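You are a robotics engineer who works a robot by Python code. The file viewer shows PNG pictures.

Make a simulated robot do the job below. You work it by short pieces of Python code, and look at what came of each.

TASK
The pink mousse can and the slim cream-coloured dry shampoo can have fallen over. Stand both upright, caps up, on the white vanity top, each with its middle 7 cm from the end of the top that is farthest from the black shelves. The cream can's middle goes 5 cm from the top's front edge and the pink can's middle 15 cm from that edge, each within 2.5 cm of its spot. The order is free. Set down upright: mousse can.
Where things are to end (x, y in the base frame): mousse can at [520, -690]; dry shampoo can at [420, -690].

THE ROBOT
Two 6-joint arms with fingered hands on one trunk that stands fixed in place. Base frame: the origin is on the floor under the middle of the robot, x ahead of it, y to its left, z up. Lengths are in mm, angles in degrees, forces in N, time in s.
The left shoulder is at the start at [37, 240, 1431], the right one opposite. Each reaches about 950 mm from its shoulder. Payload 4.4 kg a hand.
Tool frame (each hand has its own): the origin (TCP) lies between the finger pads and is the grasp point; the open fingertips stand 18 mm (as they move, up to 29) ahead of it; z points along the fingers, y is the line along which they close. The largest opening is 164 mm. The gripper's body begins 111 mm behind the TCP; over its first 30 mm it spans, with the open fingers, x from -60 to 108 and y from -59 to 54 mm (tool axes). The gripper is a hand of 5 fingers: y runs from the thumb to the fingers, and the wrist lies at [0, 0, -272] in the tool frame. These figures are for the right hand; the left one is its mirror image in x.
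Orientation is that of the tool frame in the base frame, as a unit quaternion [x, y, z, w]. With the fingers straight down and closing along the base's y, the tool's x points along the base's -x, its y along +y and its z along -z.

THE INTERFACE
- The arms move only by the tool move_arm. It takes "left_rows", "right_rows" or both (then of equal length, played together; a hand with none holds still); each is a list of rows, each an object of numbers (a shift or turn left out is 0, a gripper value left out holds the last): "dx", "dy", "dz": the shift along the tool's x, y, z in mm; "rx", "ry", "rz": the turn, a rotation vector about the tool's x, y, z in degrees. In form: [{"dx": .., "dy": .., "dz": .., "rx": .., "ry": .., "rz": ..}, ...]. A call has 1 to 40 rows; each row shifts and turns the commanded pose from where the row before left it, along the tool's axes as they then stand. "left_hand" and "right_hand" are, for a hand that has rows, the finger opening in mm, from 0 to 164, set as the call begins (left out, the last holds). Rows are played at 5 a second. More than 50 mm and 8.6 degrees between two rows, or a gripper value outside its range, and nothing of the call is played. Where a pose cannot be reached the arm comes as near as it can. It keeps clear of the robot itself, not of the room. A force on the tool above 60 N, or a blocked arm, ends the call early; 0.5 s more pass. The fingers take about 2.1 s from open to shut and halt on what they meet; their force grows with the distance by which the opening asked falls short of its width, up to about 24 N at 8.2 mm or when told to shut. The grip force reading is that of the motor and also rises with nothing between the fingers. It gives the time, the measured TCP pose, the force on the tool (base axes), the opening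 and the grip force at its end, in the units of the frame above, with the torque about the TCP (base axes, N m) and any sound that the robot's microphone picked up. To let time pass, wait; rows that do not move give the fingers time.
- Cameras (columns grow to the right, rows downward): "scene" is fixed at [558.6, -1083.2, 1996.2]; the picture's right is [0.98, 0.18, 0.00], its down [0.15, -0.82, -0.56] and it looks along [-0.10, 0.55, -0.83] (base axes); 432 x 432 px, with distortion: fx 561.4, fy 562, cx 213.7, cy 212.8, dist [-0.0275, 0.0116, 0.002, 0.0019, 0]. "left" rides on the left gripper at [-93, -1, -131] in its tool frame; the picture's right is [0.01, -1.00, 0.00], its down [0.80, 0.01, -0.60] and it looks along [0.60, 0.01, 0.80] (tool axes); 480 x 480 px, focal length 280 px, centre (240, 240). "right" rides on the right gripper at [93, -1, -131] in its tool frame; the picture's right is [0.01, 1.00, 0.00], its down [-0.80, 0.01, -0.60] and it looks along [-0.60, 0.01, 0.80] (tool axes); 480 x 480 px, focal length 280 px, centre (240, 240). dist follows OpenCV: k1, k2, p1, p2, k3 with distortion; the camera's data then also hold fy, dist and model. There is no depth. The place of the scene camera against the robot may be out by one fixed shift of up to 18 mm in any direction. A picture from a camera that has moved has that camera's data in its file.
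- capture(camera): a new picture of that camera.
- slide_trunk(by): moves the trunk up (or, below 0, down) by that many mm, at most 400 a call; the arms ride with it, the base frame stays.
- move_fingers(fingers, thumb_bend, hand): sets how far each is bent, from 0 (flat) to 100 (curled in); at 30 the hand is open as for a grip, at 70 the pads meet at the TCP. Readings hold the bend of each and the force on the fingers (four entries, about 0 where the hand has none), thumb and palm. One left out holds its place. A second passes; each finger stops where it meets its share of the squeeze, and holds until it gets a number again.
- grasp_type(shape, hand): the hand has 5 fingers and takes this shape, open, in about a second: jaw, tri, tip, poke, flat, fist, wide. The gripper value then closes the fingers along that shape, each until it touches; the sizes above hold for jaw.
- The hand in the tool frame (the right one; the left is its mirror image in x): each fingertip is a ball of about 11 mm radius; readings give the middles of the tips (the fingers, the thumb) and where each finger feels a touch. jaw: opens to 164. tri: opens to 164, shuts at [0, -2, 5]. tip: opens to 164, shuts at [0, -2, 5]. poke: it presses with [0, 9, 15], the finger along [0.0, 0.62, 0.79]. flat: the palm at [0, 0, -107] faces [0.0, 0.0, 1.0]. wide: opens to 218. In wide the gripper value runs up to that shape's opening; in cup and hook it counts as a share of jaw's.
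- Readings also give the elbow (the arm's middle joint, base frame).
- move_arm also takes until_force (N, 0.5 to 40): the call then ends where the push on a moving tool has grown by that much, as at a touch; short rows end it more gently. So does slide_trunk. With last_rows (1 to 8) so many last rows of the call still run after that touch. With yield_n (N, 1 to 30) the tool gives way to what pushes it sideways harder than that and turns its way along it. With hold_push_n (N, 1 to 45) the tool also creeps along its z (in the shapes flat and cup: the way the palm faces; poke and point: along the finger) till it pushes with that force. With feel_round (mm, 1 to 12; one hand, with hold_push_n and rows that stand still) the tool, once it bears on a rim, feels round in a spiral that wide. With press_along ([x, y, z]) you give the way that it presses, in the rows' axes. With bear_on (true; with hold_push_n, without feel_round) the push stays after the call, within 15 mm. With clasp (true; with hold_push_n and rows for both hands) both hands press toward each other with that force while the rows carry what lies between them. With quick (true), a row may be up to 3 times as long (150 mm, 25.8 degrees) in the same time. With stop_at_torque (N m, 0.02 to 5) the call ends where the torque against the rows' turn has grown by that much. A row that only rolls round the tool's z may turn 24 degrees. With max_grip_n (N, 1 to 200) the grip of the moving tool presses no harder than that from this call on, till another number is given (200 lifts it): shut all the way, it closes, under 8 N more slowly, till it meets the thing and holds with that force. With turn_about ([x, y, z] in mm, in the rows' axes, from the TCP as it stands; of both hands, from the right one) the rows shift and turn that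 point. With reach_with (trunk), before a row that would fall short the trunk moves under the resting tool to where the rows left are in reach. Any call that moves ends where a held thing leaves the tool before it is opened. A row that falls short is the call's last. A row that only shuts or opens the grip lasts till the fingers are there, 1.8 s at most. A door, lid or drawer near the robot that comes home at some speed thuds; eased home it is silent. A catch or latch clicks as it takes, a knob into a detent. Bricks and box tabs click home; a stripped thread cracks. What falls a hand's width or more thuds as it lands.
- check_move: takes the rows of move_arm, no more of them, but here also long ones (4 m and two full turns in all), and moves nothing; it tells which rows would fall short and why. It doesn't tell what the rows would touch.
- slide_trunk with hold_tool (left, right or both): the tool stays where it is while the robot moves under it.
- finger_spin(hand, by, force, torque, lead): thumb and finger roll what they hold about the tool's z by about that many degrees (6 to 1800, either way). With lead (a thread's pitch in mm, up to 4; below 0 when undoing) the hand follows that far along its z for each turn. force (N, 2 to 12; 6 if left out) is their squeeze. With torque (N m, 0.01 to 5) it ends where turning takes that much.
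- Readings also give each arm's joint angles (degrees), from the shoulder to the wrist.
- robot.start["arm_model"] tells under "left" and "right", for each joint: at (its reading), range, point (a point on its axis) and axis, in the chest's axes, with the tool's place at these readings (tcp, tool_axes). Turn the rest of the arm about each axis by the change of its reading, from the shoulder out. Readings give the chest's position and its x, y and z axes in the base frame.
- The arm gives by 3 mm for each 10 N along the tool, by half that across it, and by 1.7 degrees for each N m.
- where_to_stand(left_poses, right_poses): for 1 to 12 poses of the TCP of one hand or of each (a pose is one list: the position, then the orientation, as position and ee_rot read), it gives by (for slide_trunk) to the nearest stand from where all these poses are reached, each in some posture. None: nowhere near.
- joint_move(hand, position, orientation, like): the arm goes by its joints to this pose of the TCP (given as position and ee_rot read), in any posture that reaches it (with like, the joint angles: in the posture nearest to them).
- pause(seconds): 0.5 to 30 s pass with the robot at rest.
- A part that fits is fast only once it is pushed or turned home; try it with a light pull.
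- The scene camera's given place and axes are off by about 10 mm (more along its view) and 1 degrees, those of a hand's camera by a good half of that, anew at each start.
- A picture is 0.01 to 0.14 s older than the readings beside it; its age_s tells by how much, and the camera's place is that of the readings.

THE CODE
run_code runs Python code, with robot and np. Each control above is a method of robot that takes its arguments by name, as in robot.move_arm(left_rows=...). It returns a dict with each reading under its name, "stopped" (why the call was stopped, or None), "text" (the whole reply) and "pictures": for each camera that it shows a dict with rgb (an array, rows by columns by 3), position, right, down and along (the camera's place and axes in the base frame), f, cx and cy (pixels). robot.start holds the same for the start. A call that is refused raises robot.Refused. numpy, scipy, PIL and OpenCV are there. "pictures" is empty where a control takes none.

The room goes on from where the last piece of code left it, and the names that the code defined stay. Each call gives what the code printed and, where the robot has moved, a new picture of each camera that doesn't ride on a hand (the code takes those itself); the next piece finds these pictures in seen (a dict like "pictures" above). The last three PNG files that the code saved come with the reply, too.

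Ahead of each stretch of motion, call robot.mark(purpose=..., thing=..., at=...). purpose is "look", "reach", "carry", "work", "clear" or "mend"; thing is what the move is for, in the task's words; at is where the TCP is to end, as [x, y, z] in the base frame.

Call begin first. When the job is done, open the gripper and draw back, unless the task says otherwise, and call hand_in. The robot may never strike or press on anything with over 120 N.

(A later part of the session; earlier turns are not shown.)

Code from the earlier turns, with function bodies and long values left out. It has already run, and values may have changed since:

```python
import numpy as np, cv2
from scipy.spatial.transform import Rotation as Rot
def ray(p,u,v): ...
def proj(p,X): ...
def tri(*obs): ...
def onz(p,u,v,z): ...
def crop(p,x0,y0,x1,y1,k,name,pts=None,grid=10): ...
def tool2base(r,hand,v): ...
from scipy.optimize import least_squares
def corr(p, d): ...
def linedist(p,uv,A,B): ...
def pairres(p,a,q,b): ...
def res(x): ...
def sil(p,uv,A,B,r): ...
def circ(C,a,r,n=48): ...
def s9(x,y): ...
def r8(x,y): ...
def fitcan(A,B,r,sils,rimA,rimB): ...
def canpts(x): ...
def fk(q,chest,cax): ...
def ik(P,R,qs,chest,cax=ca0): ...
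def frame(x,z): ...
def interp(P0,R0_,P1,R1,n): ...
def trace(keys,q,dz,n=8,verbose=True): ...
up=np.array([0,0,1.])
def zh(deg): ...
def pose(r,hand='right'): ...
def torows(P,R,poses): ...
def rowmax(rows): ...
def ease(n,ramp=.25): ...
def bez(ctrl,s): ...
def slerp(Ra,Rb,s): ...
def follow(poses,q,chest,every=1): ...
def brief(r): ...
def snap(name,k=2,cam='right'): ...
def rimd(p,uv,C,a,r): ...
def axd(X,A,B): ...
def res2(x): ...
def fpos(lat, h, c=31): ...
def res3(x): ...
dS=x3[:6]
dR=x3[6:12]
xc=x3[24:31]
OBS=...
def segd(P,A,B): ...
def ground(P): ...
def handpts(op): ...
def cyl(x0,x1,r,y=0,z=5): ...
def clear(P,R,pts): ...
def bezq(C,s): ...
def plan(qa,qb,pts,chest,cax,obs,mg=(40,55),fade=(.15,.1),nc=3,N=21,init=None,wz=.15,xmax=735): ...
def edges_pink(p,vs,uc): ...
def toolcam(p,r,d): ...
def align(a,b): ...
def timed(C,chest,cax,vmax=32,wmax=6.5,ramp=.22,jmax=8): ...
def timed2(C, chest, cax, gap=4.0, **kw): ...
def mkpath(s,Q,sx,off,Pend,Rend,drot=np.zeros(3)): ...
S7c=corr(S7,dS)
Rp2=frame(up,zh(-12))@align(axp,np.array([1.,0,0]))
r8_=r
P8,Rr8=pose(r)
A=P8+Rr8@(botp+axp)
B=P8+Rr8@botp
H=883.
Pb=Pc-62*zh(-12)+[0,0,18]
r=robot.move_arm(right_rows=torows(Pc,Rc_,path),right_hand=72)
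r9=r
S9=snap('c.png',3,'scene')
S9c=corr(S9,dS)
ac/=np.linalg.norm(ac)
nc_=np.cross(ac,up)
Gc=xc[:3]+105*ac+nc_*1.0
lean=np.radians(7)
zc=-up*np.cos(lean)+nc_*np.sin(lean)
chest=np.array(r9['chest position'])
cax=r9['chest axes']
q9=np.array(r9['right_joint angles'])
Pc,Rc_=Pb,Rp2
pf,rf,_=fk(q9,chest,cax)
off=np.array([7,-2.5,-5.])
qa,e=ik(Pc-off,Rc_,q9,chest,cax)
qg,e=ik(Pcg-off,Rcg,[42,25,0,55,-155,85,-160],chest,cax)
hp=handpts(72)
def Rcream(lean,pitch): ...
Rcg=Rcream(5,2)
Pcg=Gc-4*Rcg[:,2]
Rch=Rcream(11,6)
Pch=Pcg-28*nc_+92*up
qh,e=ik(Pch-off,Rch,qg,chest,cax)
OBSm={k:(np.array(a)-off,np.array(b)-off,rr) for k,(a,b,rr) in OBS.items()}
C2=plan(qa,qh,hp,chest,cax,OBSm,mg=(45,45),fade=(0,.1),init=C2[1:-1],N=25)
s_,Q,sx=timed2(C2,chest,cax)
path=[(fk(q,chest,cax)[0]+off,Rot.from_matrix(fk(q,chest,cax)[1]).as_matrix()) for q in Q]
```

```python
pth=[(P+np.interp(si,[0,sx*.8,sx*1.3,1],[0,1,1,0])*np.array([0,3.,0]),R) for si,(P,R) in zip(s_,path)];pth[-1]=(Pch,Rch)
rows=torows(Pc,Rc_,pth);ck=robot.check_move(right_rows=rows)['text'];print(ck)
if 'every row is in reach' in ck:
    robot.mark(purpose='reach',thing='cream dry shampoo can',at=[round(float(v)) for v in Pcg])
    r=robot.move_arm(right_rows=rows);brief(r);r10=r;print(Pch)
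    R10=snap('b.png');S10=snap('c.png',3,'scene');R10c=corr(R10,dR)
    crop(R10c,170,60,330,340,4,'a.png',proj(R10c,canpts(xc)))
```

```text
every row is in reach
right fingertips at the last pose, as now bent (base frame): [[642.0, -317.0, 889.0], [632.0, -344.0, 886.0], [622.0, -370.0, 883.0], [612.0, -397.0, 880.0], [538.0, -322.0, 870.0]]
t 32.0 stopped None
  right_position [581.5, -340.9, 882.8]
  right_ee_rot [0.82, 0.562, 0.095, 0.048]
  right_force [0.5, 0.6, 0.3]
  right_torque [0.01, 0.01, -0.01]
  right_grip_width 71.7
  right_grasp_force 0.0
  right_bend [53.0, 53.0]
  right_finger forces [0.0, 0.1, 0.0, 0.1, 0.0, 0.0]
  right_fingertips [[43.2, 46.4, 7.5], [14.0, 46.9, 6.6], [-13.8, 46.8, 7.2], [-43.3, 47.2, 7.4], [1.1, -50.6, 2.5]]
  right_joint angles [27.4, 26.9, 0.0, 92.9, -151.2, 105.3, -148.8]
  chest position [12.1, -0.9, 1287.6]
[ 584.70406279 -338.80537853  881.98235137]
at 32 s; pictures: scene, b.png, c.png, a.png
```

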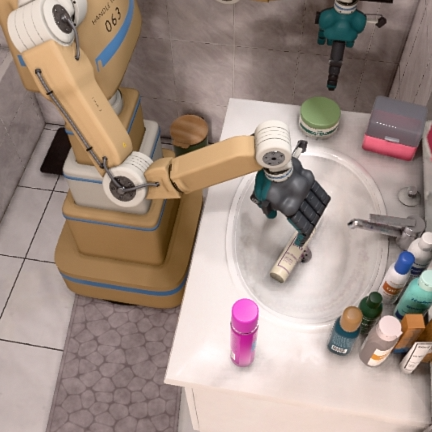

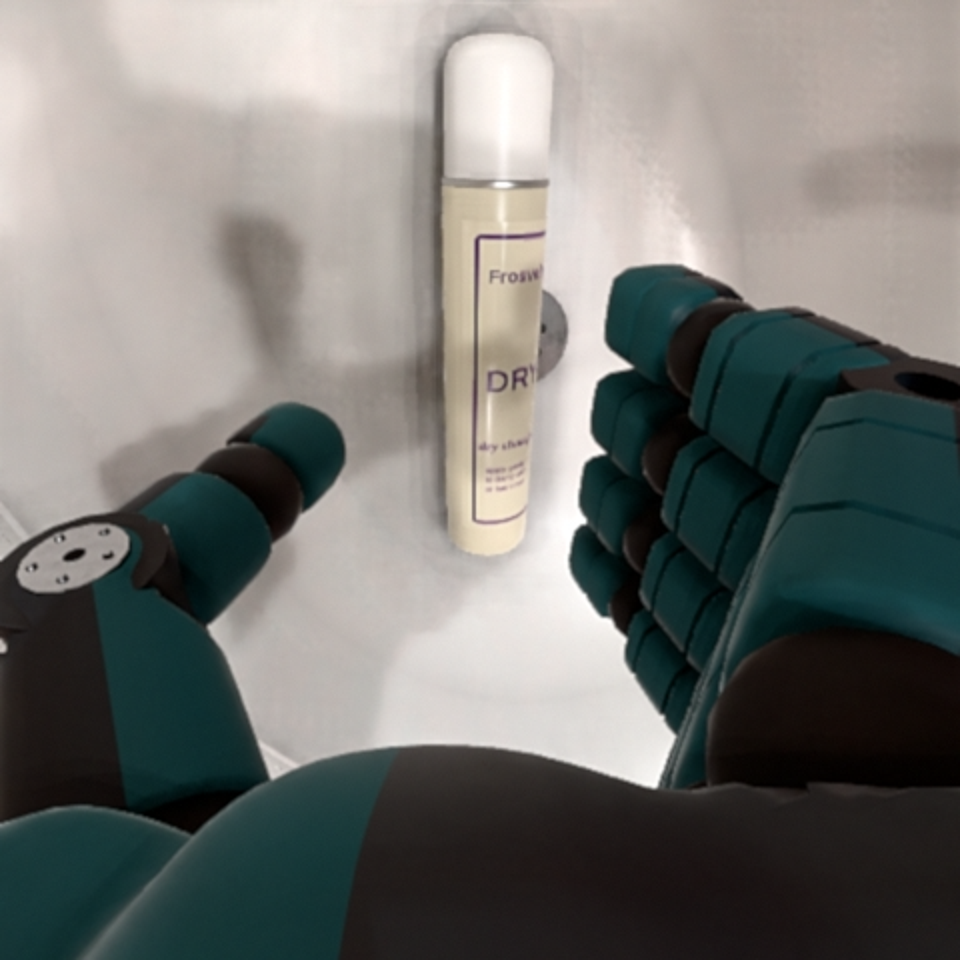

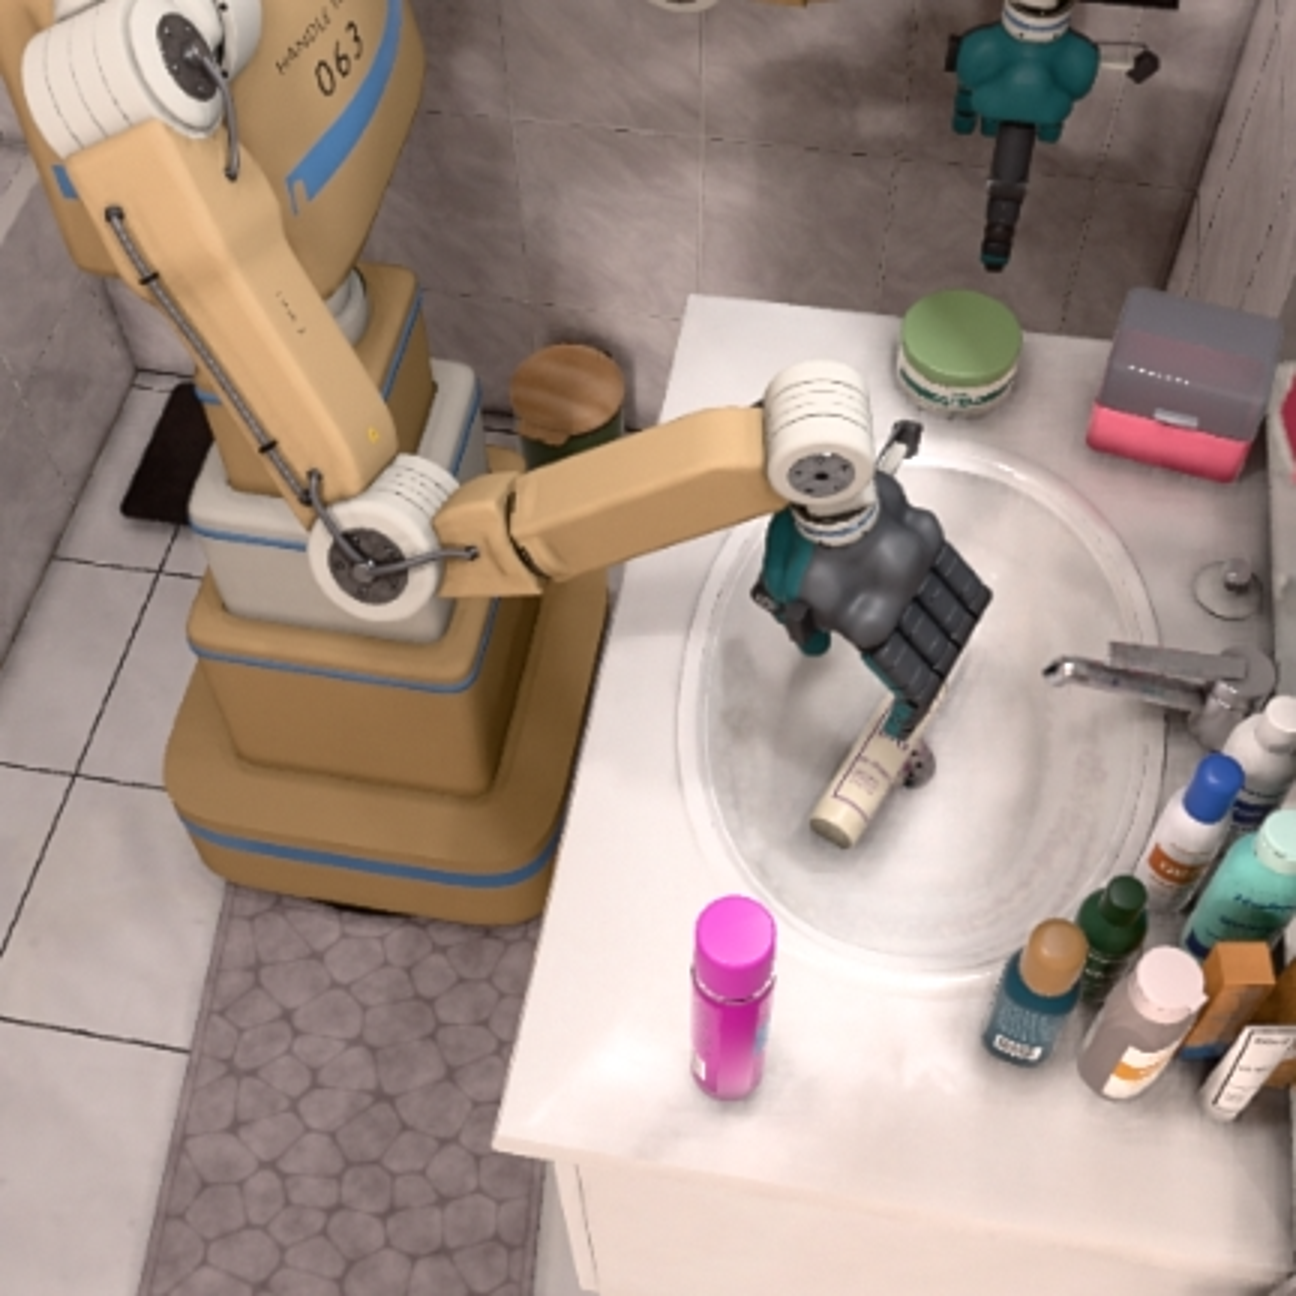

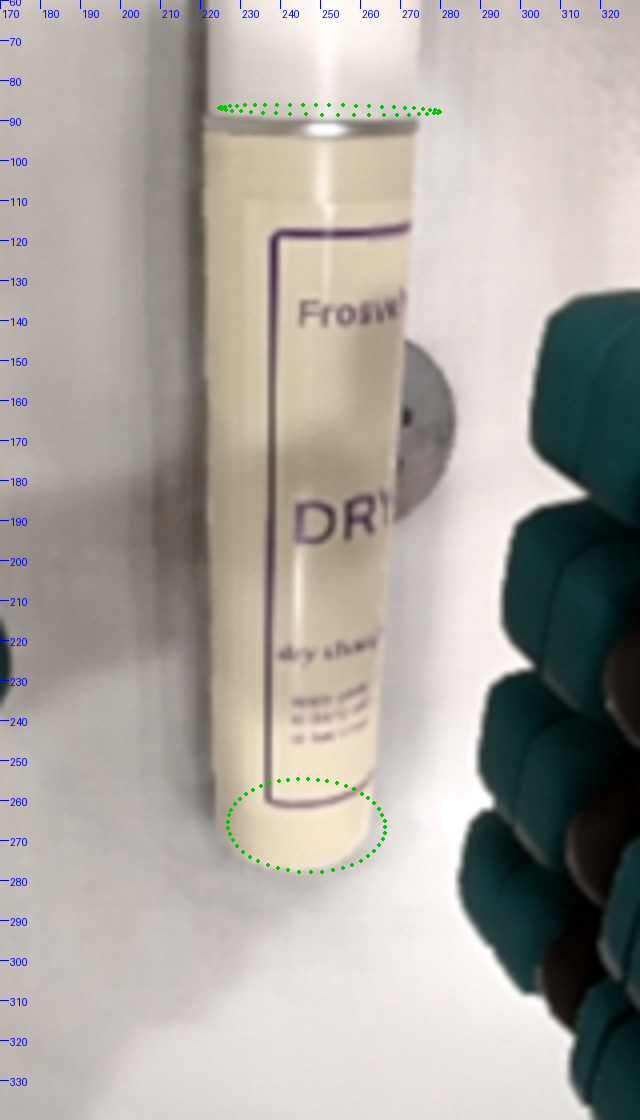

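```python
print(tri((S7c,278.0,265.4),(R10c,237,260)),tri((S7c,302.5,226.5),(R10c,238.5,118.7)))
def s10(x,y):return (255+x/10,195+y/10)
sl=[(R10c,q) for q in [(221.2,100),(221.7,160),(222.7,220),(223.7,255),(273.7,100),(271.6,135),(267.8,200),(263.7,245)]]+[(S7c,s10(*q)) for q in [(160,752),(300,530),(430,322),(325,830),(420,672),(575,418)]]
def f(x):
    A,B,rr=x[:3],x[3:6],x[6];a=(B-A)/np.linalg.norm(B-A)
    return [sil(p,uv,A,B,rr)/(.4 if p is R10c else 2) for p,uv in sl]+[rimd(R10c,(243,277.7),A,a,rr-1),rimd(S7c,s10(200,850),A,a,rr-1),rimd(S7c,s10(230,805),A,a,rr-1),rimd(R10c,(250,91),B,a,rr),rimd(S7c,s10(560,278),B,a,rr)]
s=least_squares(f,xc);xc2=s.x;print(xc2.round(1),s.fun.round(1))
a=(xc2[3:6]-xc2[:3]);a/=np.linalg.norm(a)
for L in np.arange(200,225,4): print(L,proj(R10c,xc2[:3]+a*L).round(1))
```

```text
(array([ 568.2, -422.7,  804.4]), [2.3, 2.3]) (array([ 616. , -303.1,  803.4]), [2.3, 2.3])
[ 567.8 -447.5  784.   631.2 -290.6  781.1   21.3] [-0.5  0.6  0.7 -0.4 -0.7 -0.2  1.3 -1.3 -1.3 -1.  -0.5  1.6  1.3  1.
 -1.1 -2.2  0.1 -0.4  1.9]
200 [[248.9  42.2]]
204 [[249.1  35.5]]
208 [[249.3  28.7]]
212 [[249.4  21.7]]
216 [[249.6  14.6]]
220 [[249.8   7.4]]
224 [[250.   0.]]
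at 32 s; pictures: none, as the robot has not moved
```

```python
ac=(xc2[3:6]-xc2[:3]);ac[2]=0;ac/=np.linalg.norm(ac);nc_=np.cross(ac,up)
Gc=xc2[:3]+108*ac+1.5*nc_;Gc[2]=781.5
Rcg=Rcream(5,1);Pcg=Gc-4*Rcg[:,2]
Pc,Rc_=Pch,Rch
Pm=Pcg-14*Rcg[:,2]
path=[(bez([Pc,Pcg+[0,0,58]-7*nc_,Pm],s),slerp(Rc_,Rcg,s)) for s in ease(7,.4)]
follow([(P-off,R) for P,R in path]+[(Pcg-off,Rcg)],np.array(r10['right_joint angles']),chest)
for P,R in path: print(clear(P,R,hp),(R.T@(Gc-P)).round())
rows=torows(Pc,Rc_,path);rows2=torows(Pm,Rcg,[(Pm+(Pcg-Pm)*k/3,Rcg) for k in (1,2,3)])
ck=robot.check_move(right_rows=rows+rows2)['text'];print(ck)
if 'every row is in reach' in ck:
    r=robot.move_arm(right_rows=rows,right_hand=64);print(r['right_position'],r['right_force'],r['stopped'],r.get('right_touch'))
    if r['stopped'] is None and np.linalg.norm(r['right_force'])<3:
        r=robot.move_arm(right_rows=rows2,until_force=5);brief(r);r11=r;print(Pcg)
        R11=snap('a.png')
        if r['stopped'] is None:
            r=robot.move_arm(right_rows=[{}],right_hand=29);brief(r);r12=r
            R12=snap('b.png')
```

```text
0 [ 580. -337.  882.] [  28.   26.    0.   91. -153.  105. -150.] 0.0
1 [ 585. -339.  871.] [  29.   25.    0.   88. -154.  104. -151.] 0.0
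2 [ 590. -341.  855.] [  30.   24.    0.   83. -156.  103. -152.] 0.0
3 [ 595. -343.  839.] [  31.   23.    0.   79. -157.  101. -153.] 0.0
4 [ 598. -344.  823.] [  32.   22.    0.   75. -159.  100. -155.] 0.0
5 [ 600. -345.  810.] [  33.   21.    0.   71. -160.   98. -155.] 0.0
6 [ 601. -345.  804.] [  33.   21.    0.   70. -160.   98. -156.] 0.0
7 [ 602. -345.  790.] [  33.   20.    0.   68. -161.   96. -156.] 0.0
ground 42 spout 41 xmax 689 [-9.  6. 98.]
ground 44 spout 31 xmax 696 [-7.  5. 86.]
ground 42 spout 23 xmax 703 [-4.  3. 70.]
ground 37 spout 27 xmax 709 [-3.  2. 53.]
ground 29 spout 39 xmax 715 [-1.  1. 36.]
ground 20 spout 51 xmax 718 [-0.  0. 23.]
ground 16 spout 57 xmax 719 [-0. -0. 18.]
every row is in reach
right fingertips at the last pose, as now bent (base frame): [[667.0, -327.0, 784.0], [657.0, -354.0, 783.0], [646.0, -380.0, 783.0], [636.0, -407.0, 782.0], [562.0, -331.0, 778.0]]
[606.7, -350.9, 800.9] [0.3, 0.7, 1.0] None None
t 35.5 stopped stopped in row 3 (right hand): the force on the tool changed by as much as was asked; the commanded pose now lies on the row's line, as far along as the tool got
  right_position [607.8, -348.9, 789.2]
  right_ee_rot [0.828, 0.559, 0.033, 0.029]
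  right_force [0.1, -0.3, -0.1]
  right_torque [0.04, 0.03, -0.04]
  right_grip_width 63.7
  right_grasp_force 0.0
  right_bend [54.0, 55.0]
  right_finger forces [0.0, 0.0, 0.0, 0.0, 0.6, 0.0]
  right_fingertips [[43.6, 42.4, 7.3], [13.4, 43.2, 7.5], [-13.7, 43.3, 6.6], [-43.3, 43.5, 6.9], [0.4, -45.4, 3.3]]
  right_joint angles [33.1, 21.2, 0.0, 69.0, -160.1, 96.0, -156.0]
  chest position [12.5, -0.7, 1287.6]
  right_touch [None, None, None, None, [-8.3, -51.9, 20.1]]
[ 609.30977963 -347.82636817  785.48417189]
at 35 s; pictures: scene, a.png
```

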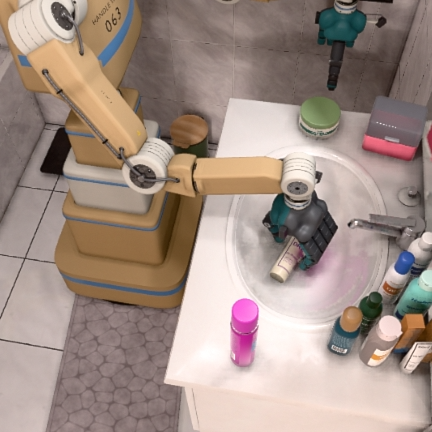

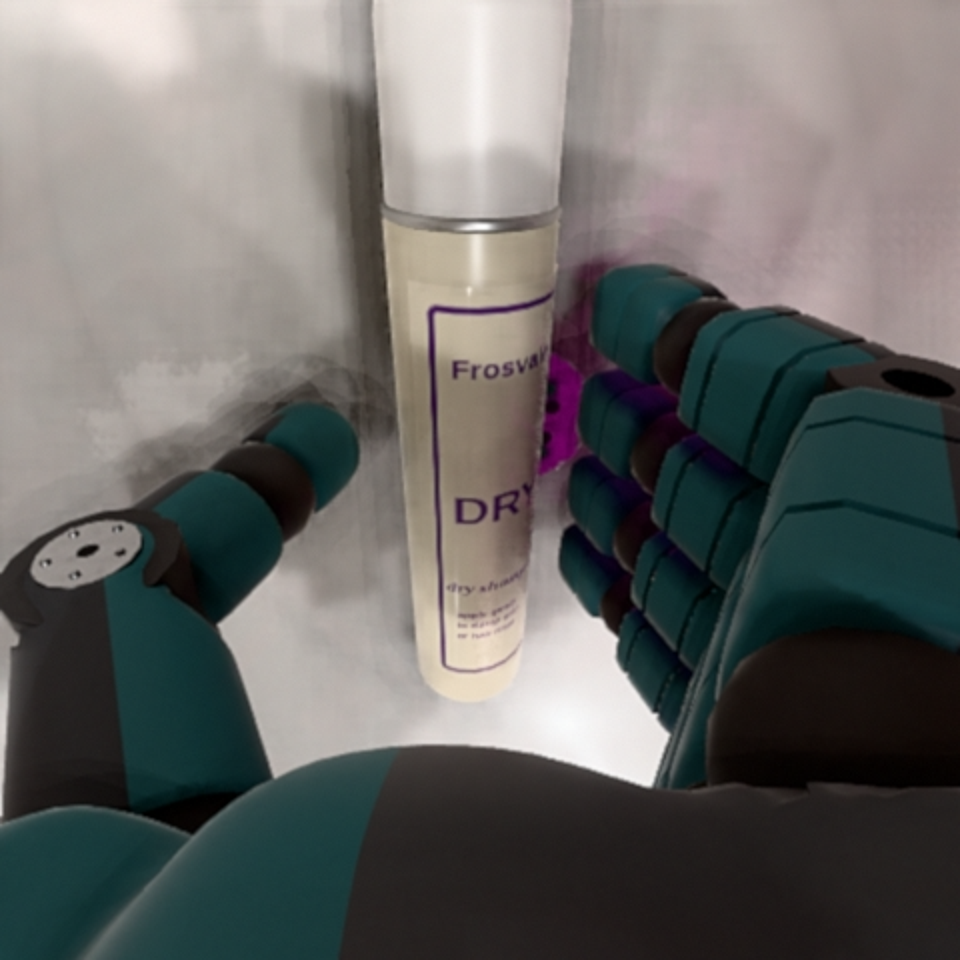

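```python
r=robot.move_arm(right_rows=[{}],right_hand=29);brief(r);r12=r
R12=snap('b.png')
```

```text
t 37.4 stopped None
  right_position [607.8, -348.9, 789.7]
  right_ee_rot [0.828, 0.559, 0.033, 0.03]
  right_force [0.3, 0.2, -0.6]
  right_torque [0.01, 0.0, 0.03]
  right_grip_width 37.4
  right_grasp_force 24.3
  right_bend [61.0, 61.0]
  right_finger forces [5.8, 5.8, 5.9, 6.0, 23.5, 0.0]
  right_fingertips [[43.0, 28.8, 5.6], [14.1, 28.8, 5.9], [-14.2, 29.4, 5.8], [-43.0, 29.8, 6.0], [0.2, -31.6, 2.9]]
  right_joint angles [33.0, 21.2, 0.0, 69.3, -160.0, 96.0, -156.0]
  chest position [13.9, -1.5, 1286.8]
  right_touch [[43.6, 19.8, 6.3], [13.4, 19.5, 6.0], [-13.8, 19.5, 5.2], [-43.4, 19.5, 5.6], [-0.4, -21.6, 3.5]]
at 37 s; pictures: scene, b.png
```

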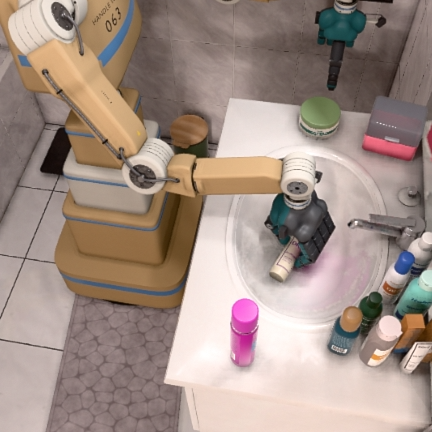

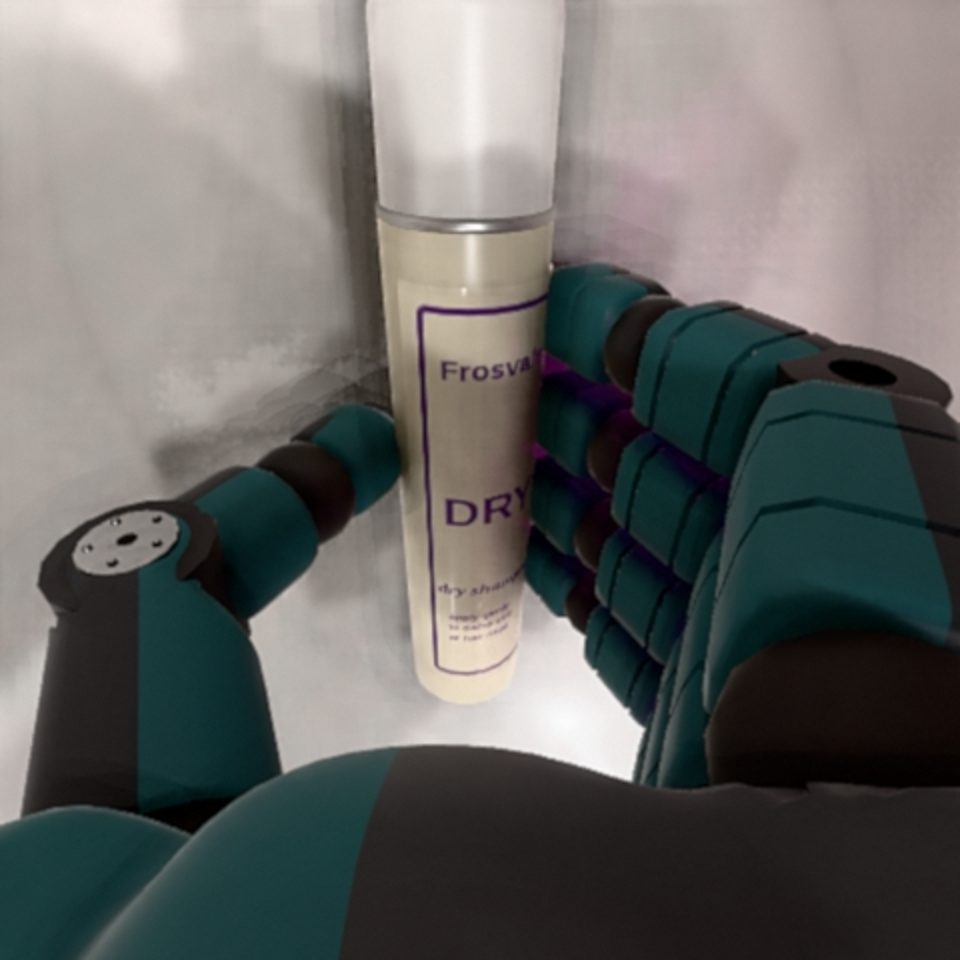

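```python
crop(R12,170,90,310,360,4,'a.png')
P12,Rr12=pose(r12)
print('from world fit',(Rr12.T@(xc2[:3]-P12)).round(1),(Rr12.T@(xc2[3:6]-P12)).round(1))
chest=np.array(r12['chest position']);cax=r12['chest axes'];q12=np.array(r12['right_joint angles'])
Pc,Rc_=P12,Rcg
pf,rf,_=fk(q12,chest,cax);print('cmd-fk',(Pc-pf).round(1),np.degrees(Rot.from_matrix(rf.T@Rc_).as_rotvec()).round(2))
botc=np.array([-107,-1,2.5]);topc=np.array([108,-1,7.]);axc=topc-botc
hd=-14
Rq=frame(up,zh(hd))@align(axc,np.array([1.,0,0]));spotc=np.array([423,-687,H]);Pq=spotc+[0,0,30]-Rq@botc
creampts=np.vstack([handpts(41),cyl(-108,108,21.5,-1,4)])
qa,e=ik(Pc-off,Rc_,q12,chest,cax);qb,e2=ik(Pq-off,Rq,[-35,65,0,93,-100,-35,-100],chest,cax);print(qa.round(),qb.round(),e,e2,Pq)
qmid=ik(Pc+[-15,5,110]-off,Rcream(10,3),qa,chest,cax)[0]
init=np.array([qmid,C2[3],C2[2],[-42,80,0,100,-95,-35,-108]])
C3=plan(qa,qb,creampts,chest,cax,OBSm,mg=(55,55),fade=(.18,.15),nc=4,N=29,init=init,xmax=720)
s_,Q,sx=timed2(C3,chest,cax,vmax=32,wmax=6.8,ramp=.2)
path=[(fk(q,chest,cax)[0]+off,Rot.from_matrix(fk(q,chest,cax)[1]).as_matrix()) for q in Q]
for q,(P,R) in zip(Q,path):print('  ',P.round(),q.round(),'tilt %.0f'%np.degrees(np.arccos(np.clip(R[2,0],-1,1))),clear(P,R,creampts))
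```

```text
from world fit [-106.5   -0.6    3.4] [62.6 -0.9  9.9]
cmd-fk [ 4.5 -1.2 -5.3] [ 0.4  -0.23  0.1 ]
[  33.   21.    0.   69. -160.   97. -156.] [ -43.   75.    0.   99.  -91.  -42. -102.] 5.560781057067179e-13 4.217813497913648e-13 [ 418.16033463 -686.82394953 1019.92425658]
   [ 606. -350.  794.] [  33.   22.    0.   70. -159.   97. -157.] tilt 88 ground -13 spout 58 xmax 718
   [ 603. -352.  806.] [  33.   23.    0.   71. -155.   99. -158.] tilt 87 ground -5 spout 52 xmax 714
   [ 598. -355.  824.] [  33.   26.    0.   72. -150.  101. -161.] tilt 84 ground 7 spout 37 xmax 709
   [ 592. -361.  846.] [  33.   30.    0.   75. -143.  103. -163.] tilt 81 ground 21 spout 23 xmax 700
   [ 585. -369.  871.] [  31.   34.    0.   78. -134.  103. -165.] tilt 77 ground 36 spout 27 xmax 690
   [ 578. -380.  896.] [  29.   40.    0.   81. -125.  101. -166.] tilt 74 ground 40 spout 53 xmax 677
   [ 572. -392.  918.] [  25.   46.    0.   86. -116.   95. -167.] tilt 70 ground 50 lever 79 xmax 662
   [ 568. -403.  936.] [  20.   52.    0.   91. -109.   86. -167.] tilt 68 ground 54 lever 102 xmax 648
   [ 566. -410.  949.] [  15.   56.    0.   94. -103.   77. -167.] tilt 66 ground 60 spout 114 xmax 638
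   [ 564. -417.  959.] [  10.   61.    0.   97.  -99.   68. -167.] tilt 64 ground 60 pink 111 xmax 628
   [ 562. -422.  969.] [   5.   64.    0.  100.  -96.   59. -166.] tilt 63 ground 60 pink 105 xmax 618
   [ 560. -428.  978.] [   0.   68.    0.  103.  -93.   50. -166.] tilt 62 ground 60 pink 102 xmax 607
   [ 557. -433.  986.] [  -4.   71.    0.  105.  -91.   41. -165.] tilt 61 ground 61 pink 101 xmax 596
   [ 553. -439.  995.] [  -9.   74.    0.  107.  -89.   32. -165.] tilt 59 ground 62 pink 104 xmax 590
   [ 548. -446. 1003.] [ -14.   77.    0.  109.  -87.   23. -164.] tilt 58 ground 64 pink 107 xmax 583
   [ 542. -454. 1010.] [ -18.   79.    0.  110.  -86.   14. -162.] tilt 56 ground 60 pink 97 xmax 574
   [ 534. -463. 1017.] [ -23.   82.    0.  112.  -85.    5. -161.] tilt 54 ground 54 pink 82 xmax 566
   [ 526. -474. 1024.] [ -28.   84.    0.  113.  -84.   -4. -158.] tilt 51 ground 49 pink 69 xmax 556
   [ 515. -486. 1030.] [ -32.   86.    0.  114.  -83.  -13. -155.] tilt 48 ground 51 pink 59 xmax 545
   [ 503. -501. 1035.] [ -37.   88.    0.  115.  -82.  -21. -151.] tilt 43 ground 57 pink 54 xmax 535
   [ 491. -517. 1039.] [ -41.   89.    0.  115.  -82.  -28. -146.] tilt 38 ground 57 pink 58 xmax 525
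   [ 480. -533. 1041.] [ -44.   90.    0.  115.  -81.  -33. -140.] tilt 33 ground 55 pink 62 xmax 515
   [ 469. -551. 1042.] [ -46.   90.    0.  114.  -81.  -38. -134.] tilt 27 ground 53 pink 59 xmax 505
   [ 459. -569. 1042.] [ -48.   90.    0.  113.  -82.  -41. -128.] tilt 22 ground 51 pink 55 xmax 495
   [ 450. -588. 1041.] [ -49.   89.    0.  112.  -82.  -43. -122.] tilt 16 ground 48 pink 53 xmax 485
   [ 442. -609. 1039.] [ -49.   87.    0.  110.  -83.  -44. -115.] tilt 10 ground 46 pink 51 xmax 475
   [ 434. -633. 1036.] [ -48.   84.    0.  107.  -85.  -44. -109.] tilt 5 ground 43 pink 50 xmax 464
   [ 427. -655. 1031.] [ -47.   81.    0.  104.  -87.  -43. -105.] tilt 2 ground 39 pink 48 xmax 455
   [ 422. -672. 1026.] [ -45.   78.    0.  102.  -89.  -43. -102.] tilt 0 ground 35 pink 49 xmax 448
   [ 419. -682. 1022.] [ -44.   76.    0.  100.  -90.  -42. -102.] tilt 1 ground 31 pink 50 xmax 446
   [ 418. -687. 1020.] [ -43.   75.    0.   99.  -91.  -42. -102.] tilt 1 ground 29 pink 51 xmax 445
at 37 s; pictures: a.png
```

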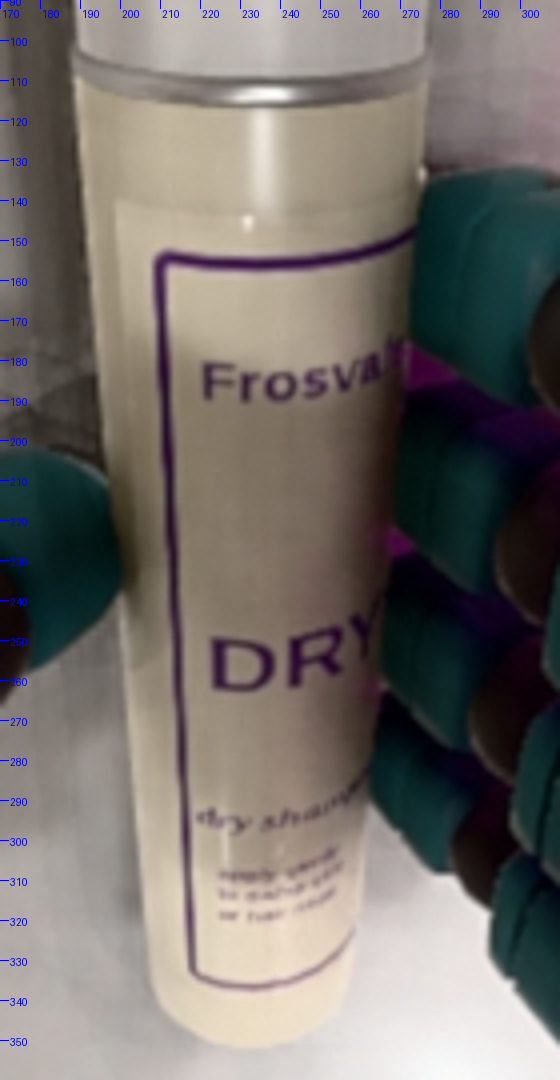

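```python
ct=toolcam(R12,r12,dR)
ed=[(189.3,120),(194,185),(201,265),(206.3,320),(276,120),(261,300),(258.8,325)]
def f(x):
    A=x[:3];B=np.array([A[0]+169,x[3],x[4]]);a=(B-A)/np.linalg.norm(B-A);rr=x[5]
    return [sil(ct,uv,A,B,rr)/.4 for uv in ed]+[rimd(ct,(232,352),A,a,rr-1),rimd(ct,(235,113),B,a,rr+.3)/3,(rr-20.8)/.3]
s=least_squares(f,[-107,-1,3,-1,8,21]);print(s.x.round(1),s.fun.round(1))
def densehand(op):
    t=op/2+22;pts=list(handpts(op))
    for xx in np.linspace(-56,56,9):
        for a,b in (([t,10],[103,-55]),([103,-55],[55,-125]),([55,-125],[50,-170])):
            for k in np.linspace(0,1,5): pts.append([xx,*(np.array(a)*(1-k)+np.array(b)*k)])
    for xx in (-15,15):
        for a,b in (([-t,8],[-108,-50]),([-108,-50],[-55,-125])):
            for k in np.linspace(0,1,5): pts.append([xx,*(np.array(a)*(1-k)+np.array(b)*k)])
    return np.array(pts)
cpd=np.vstack([densehand(41),cyl(-108,108,21.5,-1,4)])
bulge=lambda si:np.interp(si,[0,.03,.10,.2,.32,1],[0,0,1,1,0,0])
print(s_.round(2))
path=[(P+bulge(si)*np.array([-9,3,3]),R) for si,(P,R) in zip(s_,path)]
prev=(Pc,Rc_)
for (P,R) in path[:9]:
    print(P.round(),clear((P+prev[0])/2,slerp(prev[1],R,.5),cpd),'|',clear(P,R,cpd));prev=(P,R)
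print([clear(P,R,cpd).split()[2:4] for P,R in path[9:]])
for o2 in ([0,0,0],[0,2.5,0],[0,-2.5,0],[0,5,0],[0,-5,0]):
    pth=[(P+np.interp(si,[0,sx*.6,sx*.85,sx*1.2,1],[0,0,1,1,0])*np.array(o2),R) for si,(P,R) in zip(s_,path)]
    rows=torows(Pc,Rc_,pth);print(o2,np.round(rowmax(rows),1),robot.check_move(right_rows=rows)['text'].split('\n')[0][:170])
```

```text
[-102.9   -1.5    0.    -2.3    3.8   20.8] [-0.6  0.5  0.5 -0.4 -0.   0.1 -0.1  0.  -0.   0. ]
[0.01 0.02 0.04 0.07 0.1  0.14 0.19 0.24 0.28 0.32 0.35 0.39 0.42 0.45
 0.48 0.51 0.54 0.58 0.61 0.65 0.69 0.73 0.76 0.8  0.83 0.87 0.91 0.95
 0.97 0.99 1.  ]
[ 606. -350.  794.] ground -14 spout 45 xmax 718 | ground -13 spout 44 xmax 718
[ 603. -352.  806.] ground -9 spout 41 xmax 716 | ground -5 spout 39 xmax 714
[ 597. -355.  824.] ground 1 spout 35 xmax 711 | ground 7 spout 31 xmax 708
[ 587. -359.  848.] ground 14 spout 28 xmax 702 | ground 20 spout 25 xmax 696
[ 576. -366.  874.] ground 27 spout 27 xmax 688 | ground 26 spout 35 xmax 681
[ 569. -377.  899.] ground 34 spout 46 xmax 674 | ground 43 spout 60 xmax 668
[ 563. -389.  921.] ground 48 spout 75 xmax 661 | ground 43 lever 87 xmax 653
[ 562. -401.  938.] ground 46 lever 96 xmax 648 | ground 48 lever 107 xmax 643
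[ 563. -409.  950.] ground 49 spout 112 xmax 638 | ground 50 spout 116 xmax 635
[['pink', '111'], ['pink', '105'], ['pink', '102'], ['pink', '101'], ['pink', '104'], ['pink', '103'], ['pink', '94'], ['pink', '82'], ['pink', '69'], ['pink', '59'], ['pink', '54'], ['pink', '57'], ['pink', '59'], ['pink', '58'], ['pink', '55'], ['pink', '53'], ['pink', '51'], ['pink', '50'], ['pink', '48'], ['pink', '49'], ['pink', '50'], ['pink', '51']]
[0, 0, 0] [29.5  6.7] every row is in reach
[0, 2.5, 0] [29.5  6.7] every row is in reach
[0, -2.5, 0] [29.5  6.7] every row is in reach
[0, 5, 0] [29.5  6.7] right hand would fall short: row 18, 19, 20, 21, 22, 23, 24, 25, 26 (row 18: the arm can't take that pose from this posture; short by 4.0 mm and 1.0 degrees; another post
[0, -5, 0] [29.5  6.7] every row is in reach
at 37 s; pictures: scene
```

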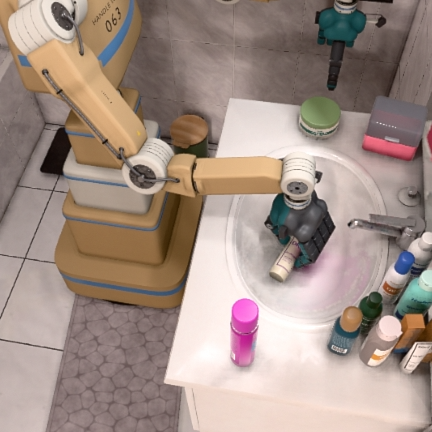

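```python
pth=[(P+np.interp(si,[0,sx*.6,sx*.85,sx*1.2,1],[0,0,1,1,0])*np.array([0,-1.5,0]),R) for si,(P,R) in zip(s_,path)];pth[-1]=(Pq,Rq)
rows=torows(Pc,Rc_,pth);ck=robot.check_move(right_rows=rows)['text'];print(ck)
if 'every row is in reach' in ck:
    robot.mark(purpose='carry',thing='cream dry shampoo can',at=[418,-687,990])
    r=robot.move_arm(right_rows=rows);brief(r);r13=r;print(Pq,Rot.from_matrix(Rq).as_quat())
    R13=snap('b.png');S13=snap('c.png',3,'scene');S13c=corr(S13,dS)
    P,R=pose(r);A=P+R@topc;B=P+R@botc;print(A,B)
    crop(S13c,150,270,270,395,8,'a.png',proj(S13c,np.vstack([canpts(np.r_[A,B,21]),circ(B+(A-B)*169/215,A-B,21)])))
```

```text
every row is in reach
right fingertips at the last pose, as now bent (base frame): [[416.0, -716.0, 1062.0], [416.0, -717.0, 1033.0], [417.0, -717.0, 1005.0], [418.0, -717.0, 976.0], [428.0, -657.0, 1019.0]]
t 44.2 stopped None
  right_position [416.9, -687.7, 1017.5]
  right_ee_rot [0.695, -0.084, 0.708, 0.087]
  right_force [-0.1, 0.2, -2.1]
  right_torque [0.0, 0.02, -0.02]
  right_grip_width 37.2
  right_grasp_force 24.1
  right_bend [61.0, 61.0]
  right_finger forces [5.7, 5.7, 5.6, 5.8, 22.5, 0.0]
  right_fingertips [[43.0, 28.8, 5.6], [14.1, 28.8, 5.9], [-14.2, 29.4, 5.8], [-43.0, 29.8, 6.0], [0.2, -31.6, 2.9]]
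  right_joint angles [-42.4, 74.4, 0.0, 99.0, -91.7, -41.1, -102.1]
  chest position [9.2, -3.9, 1286.1]
  right_touch [[43.1, 20.0, 6.7], [14.1, 19.7, 7.3], [-13.2, 20.1, 7.2], [-42.6, 19.6, 5.9], [0.5, -21.1, 5.3]]
[ 418.16033463 -686.82394953 1019.92425658] [ 0.6944541  -0.08526824  0.70914128  0.0870716 ]
[ 422.01762975 -687.71481409 1125.61017365] [ 421.46535197 -688.01859099  910.56400951]
at 44 s; pictures: scene, b.png, c.png, a.png
```

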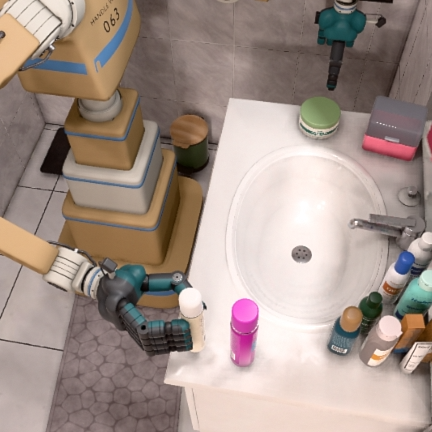

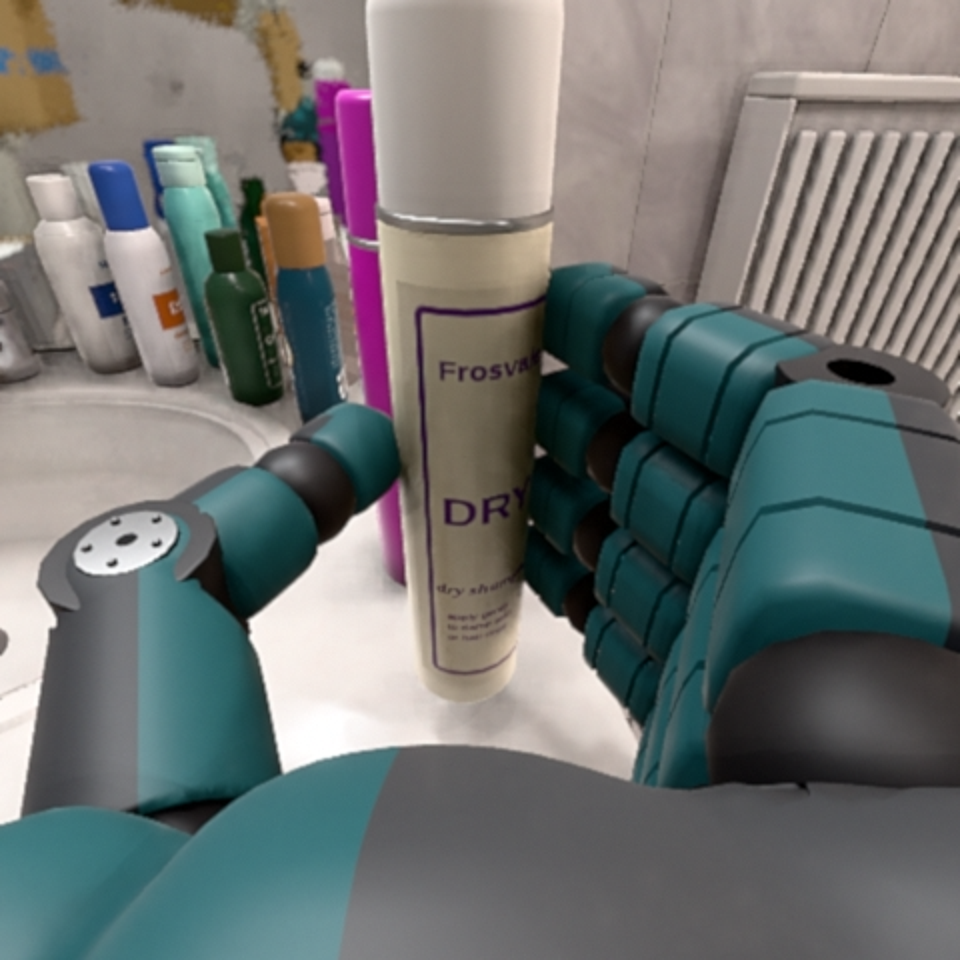

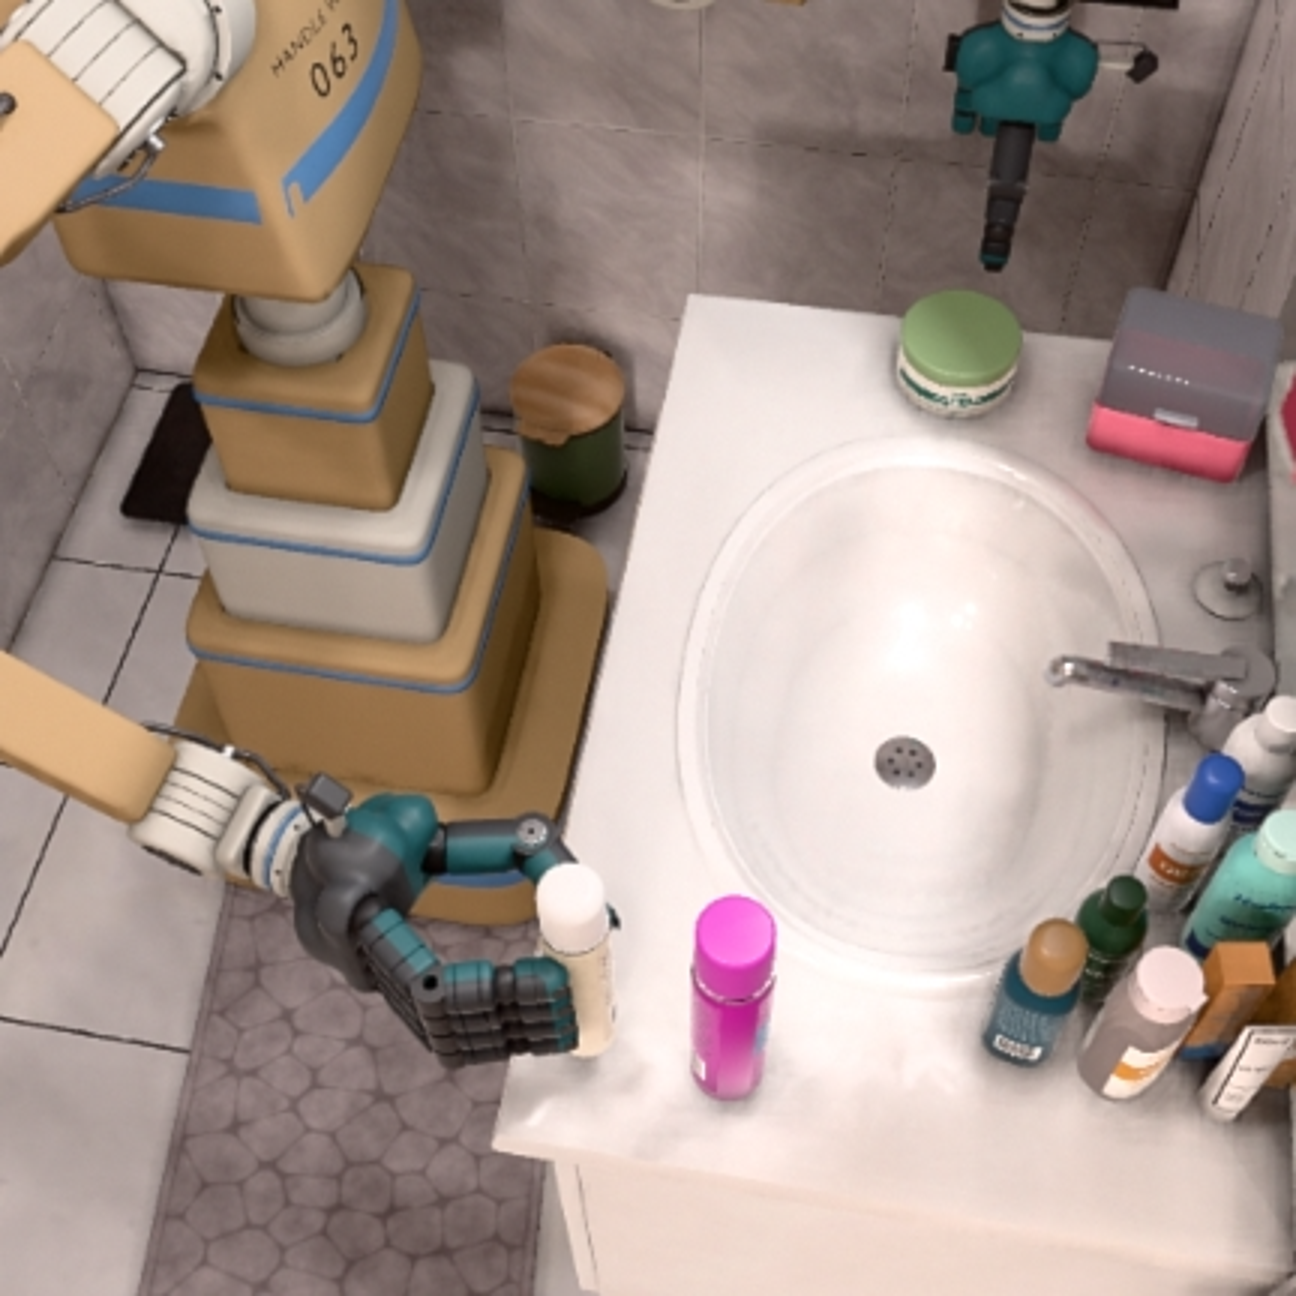

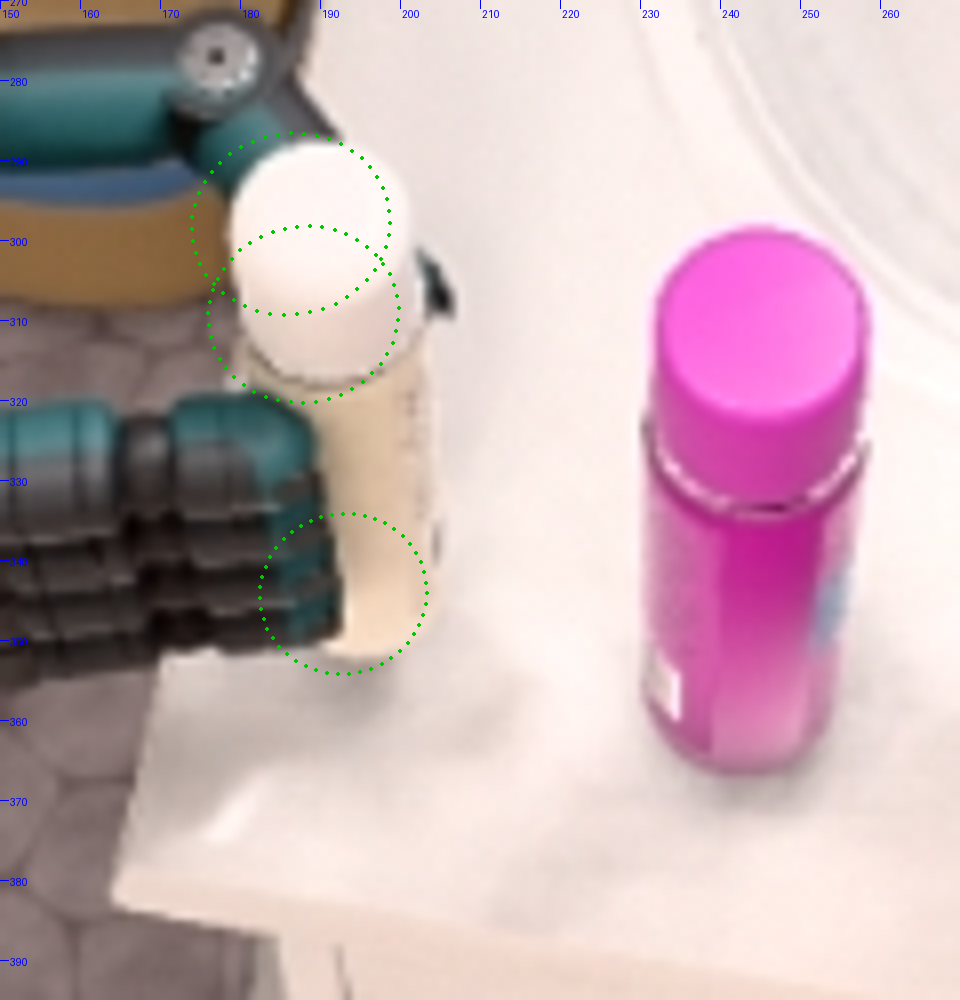

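```python
Pc,Rc_=Pq,Rq
botc=np.array([-105,-1,6.]);topc=np.array([109,-1,12.]);axc=topc-botc
Rq2=frame(up,zh(hd))@align(axc,np.array([1.,0,0]))
P1=np.array([425,-687,H+11])-Rq2@botc
path=[(Pc+(P1-Pc)*s,slerp(Rc_,Rq2,s)) for s in ease(3,.4)]
r=robot.move_arm(right_rows=torows(Pc,Rc_,path));print(r['right_position'],r['right_force'],r['stopped'])
Pc,Rc_=path[-1]
path=[(Pc-up*k,Rc_) for k in np.arange(2.5,26,2.5)]
r=robot.move_arm(right_rows=torows(Pc,Rc_,path),until_force=3);brief(r);r14=r
P14,Rr14=pose(r);A=P14+Rr14@topc;B=P14+Rr14@botc;print(A,B)
R14=snap('b.png');S14=snap('c.png',3,'scene');S14c=corr(S14,dS)
crop(S14c,150,270,270,395,8,'a.png',proj(S14c,canpts(np.r_[A,B,20.5])))
```

```text
[417.4, -687.8, 997.5] [0.1, -0.4, -1.1] None
t 47.1 stopped stopped in row 8 (right hand): the force on the tool changed by as much as was asked; the commanded pose now lies on the row's line, as far along as the tool got
  right_position [415.3, -687.8, 984.3]
  right_ee_rot [0.693, -0.085, 0.711, 0.086]
  right_force [0.3, -0.6, -1.0]
  right_torque [-0.04, 0.03, -0.02]
  right_grip_width 37.2
  right_grasp_force 23.8
  right_bend [61.0, 61.0]
  right_finger forces [5.5, 5.5, 5.9, 6.0, 22.3, 0.1]
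  right_fingertips [[43.0, 28.8, 5.6], [14.1, 28.8, 5.9], [-14.2, 29.4, 5.8], [-43.0, 29.8, 6.0], [0.2, -31.6, 2.9]]
  right_joint angles [-37.4, 65.9, 0.0, 94.3, -102.6, -36.7, -98.3]
  chest position [9.0, -3.7, 1286.1]
  right_touch [[42.2, 20.1, 7.0], [13.5, 19.3, 6.6], [-14.4, 19.8, 6.9], [-43.3, 20.4, 6.5], [0.8, -20.7, 4.3]]
[ 424.45042718 -689.22054957 1093.57145886] [ 423.99726237 -688.73948966  879.48838334]
at 47 s; pictures: scene, b.png, c.png, a.png
```

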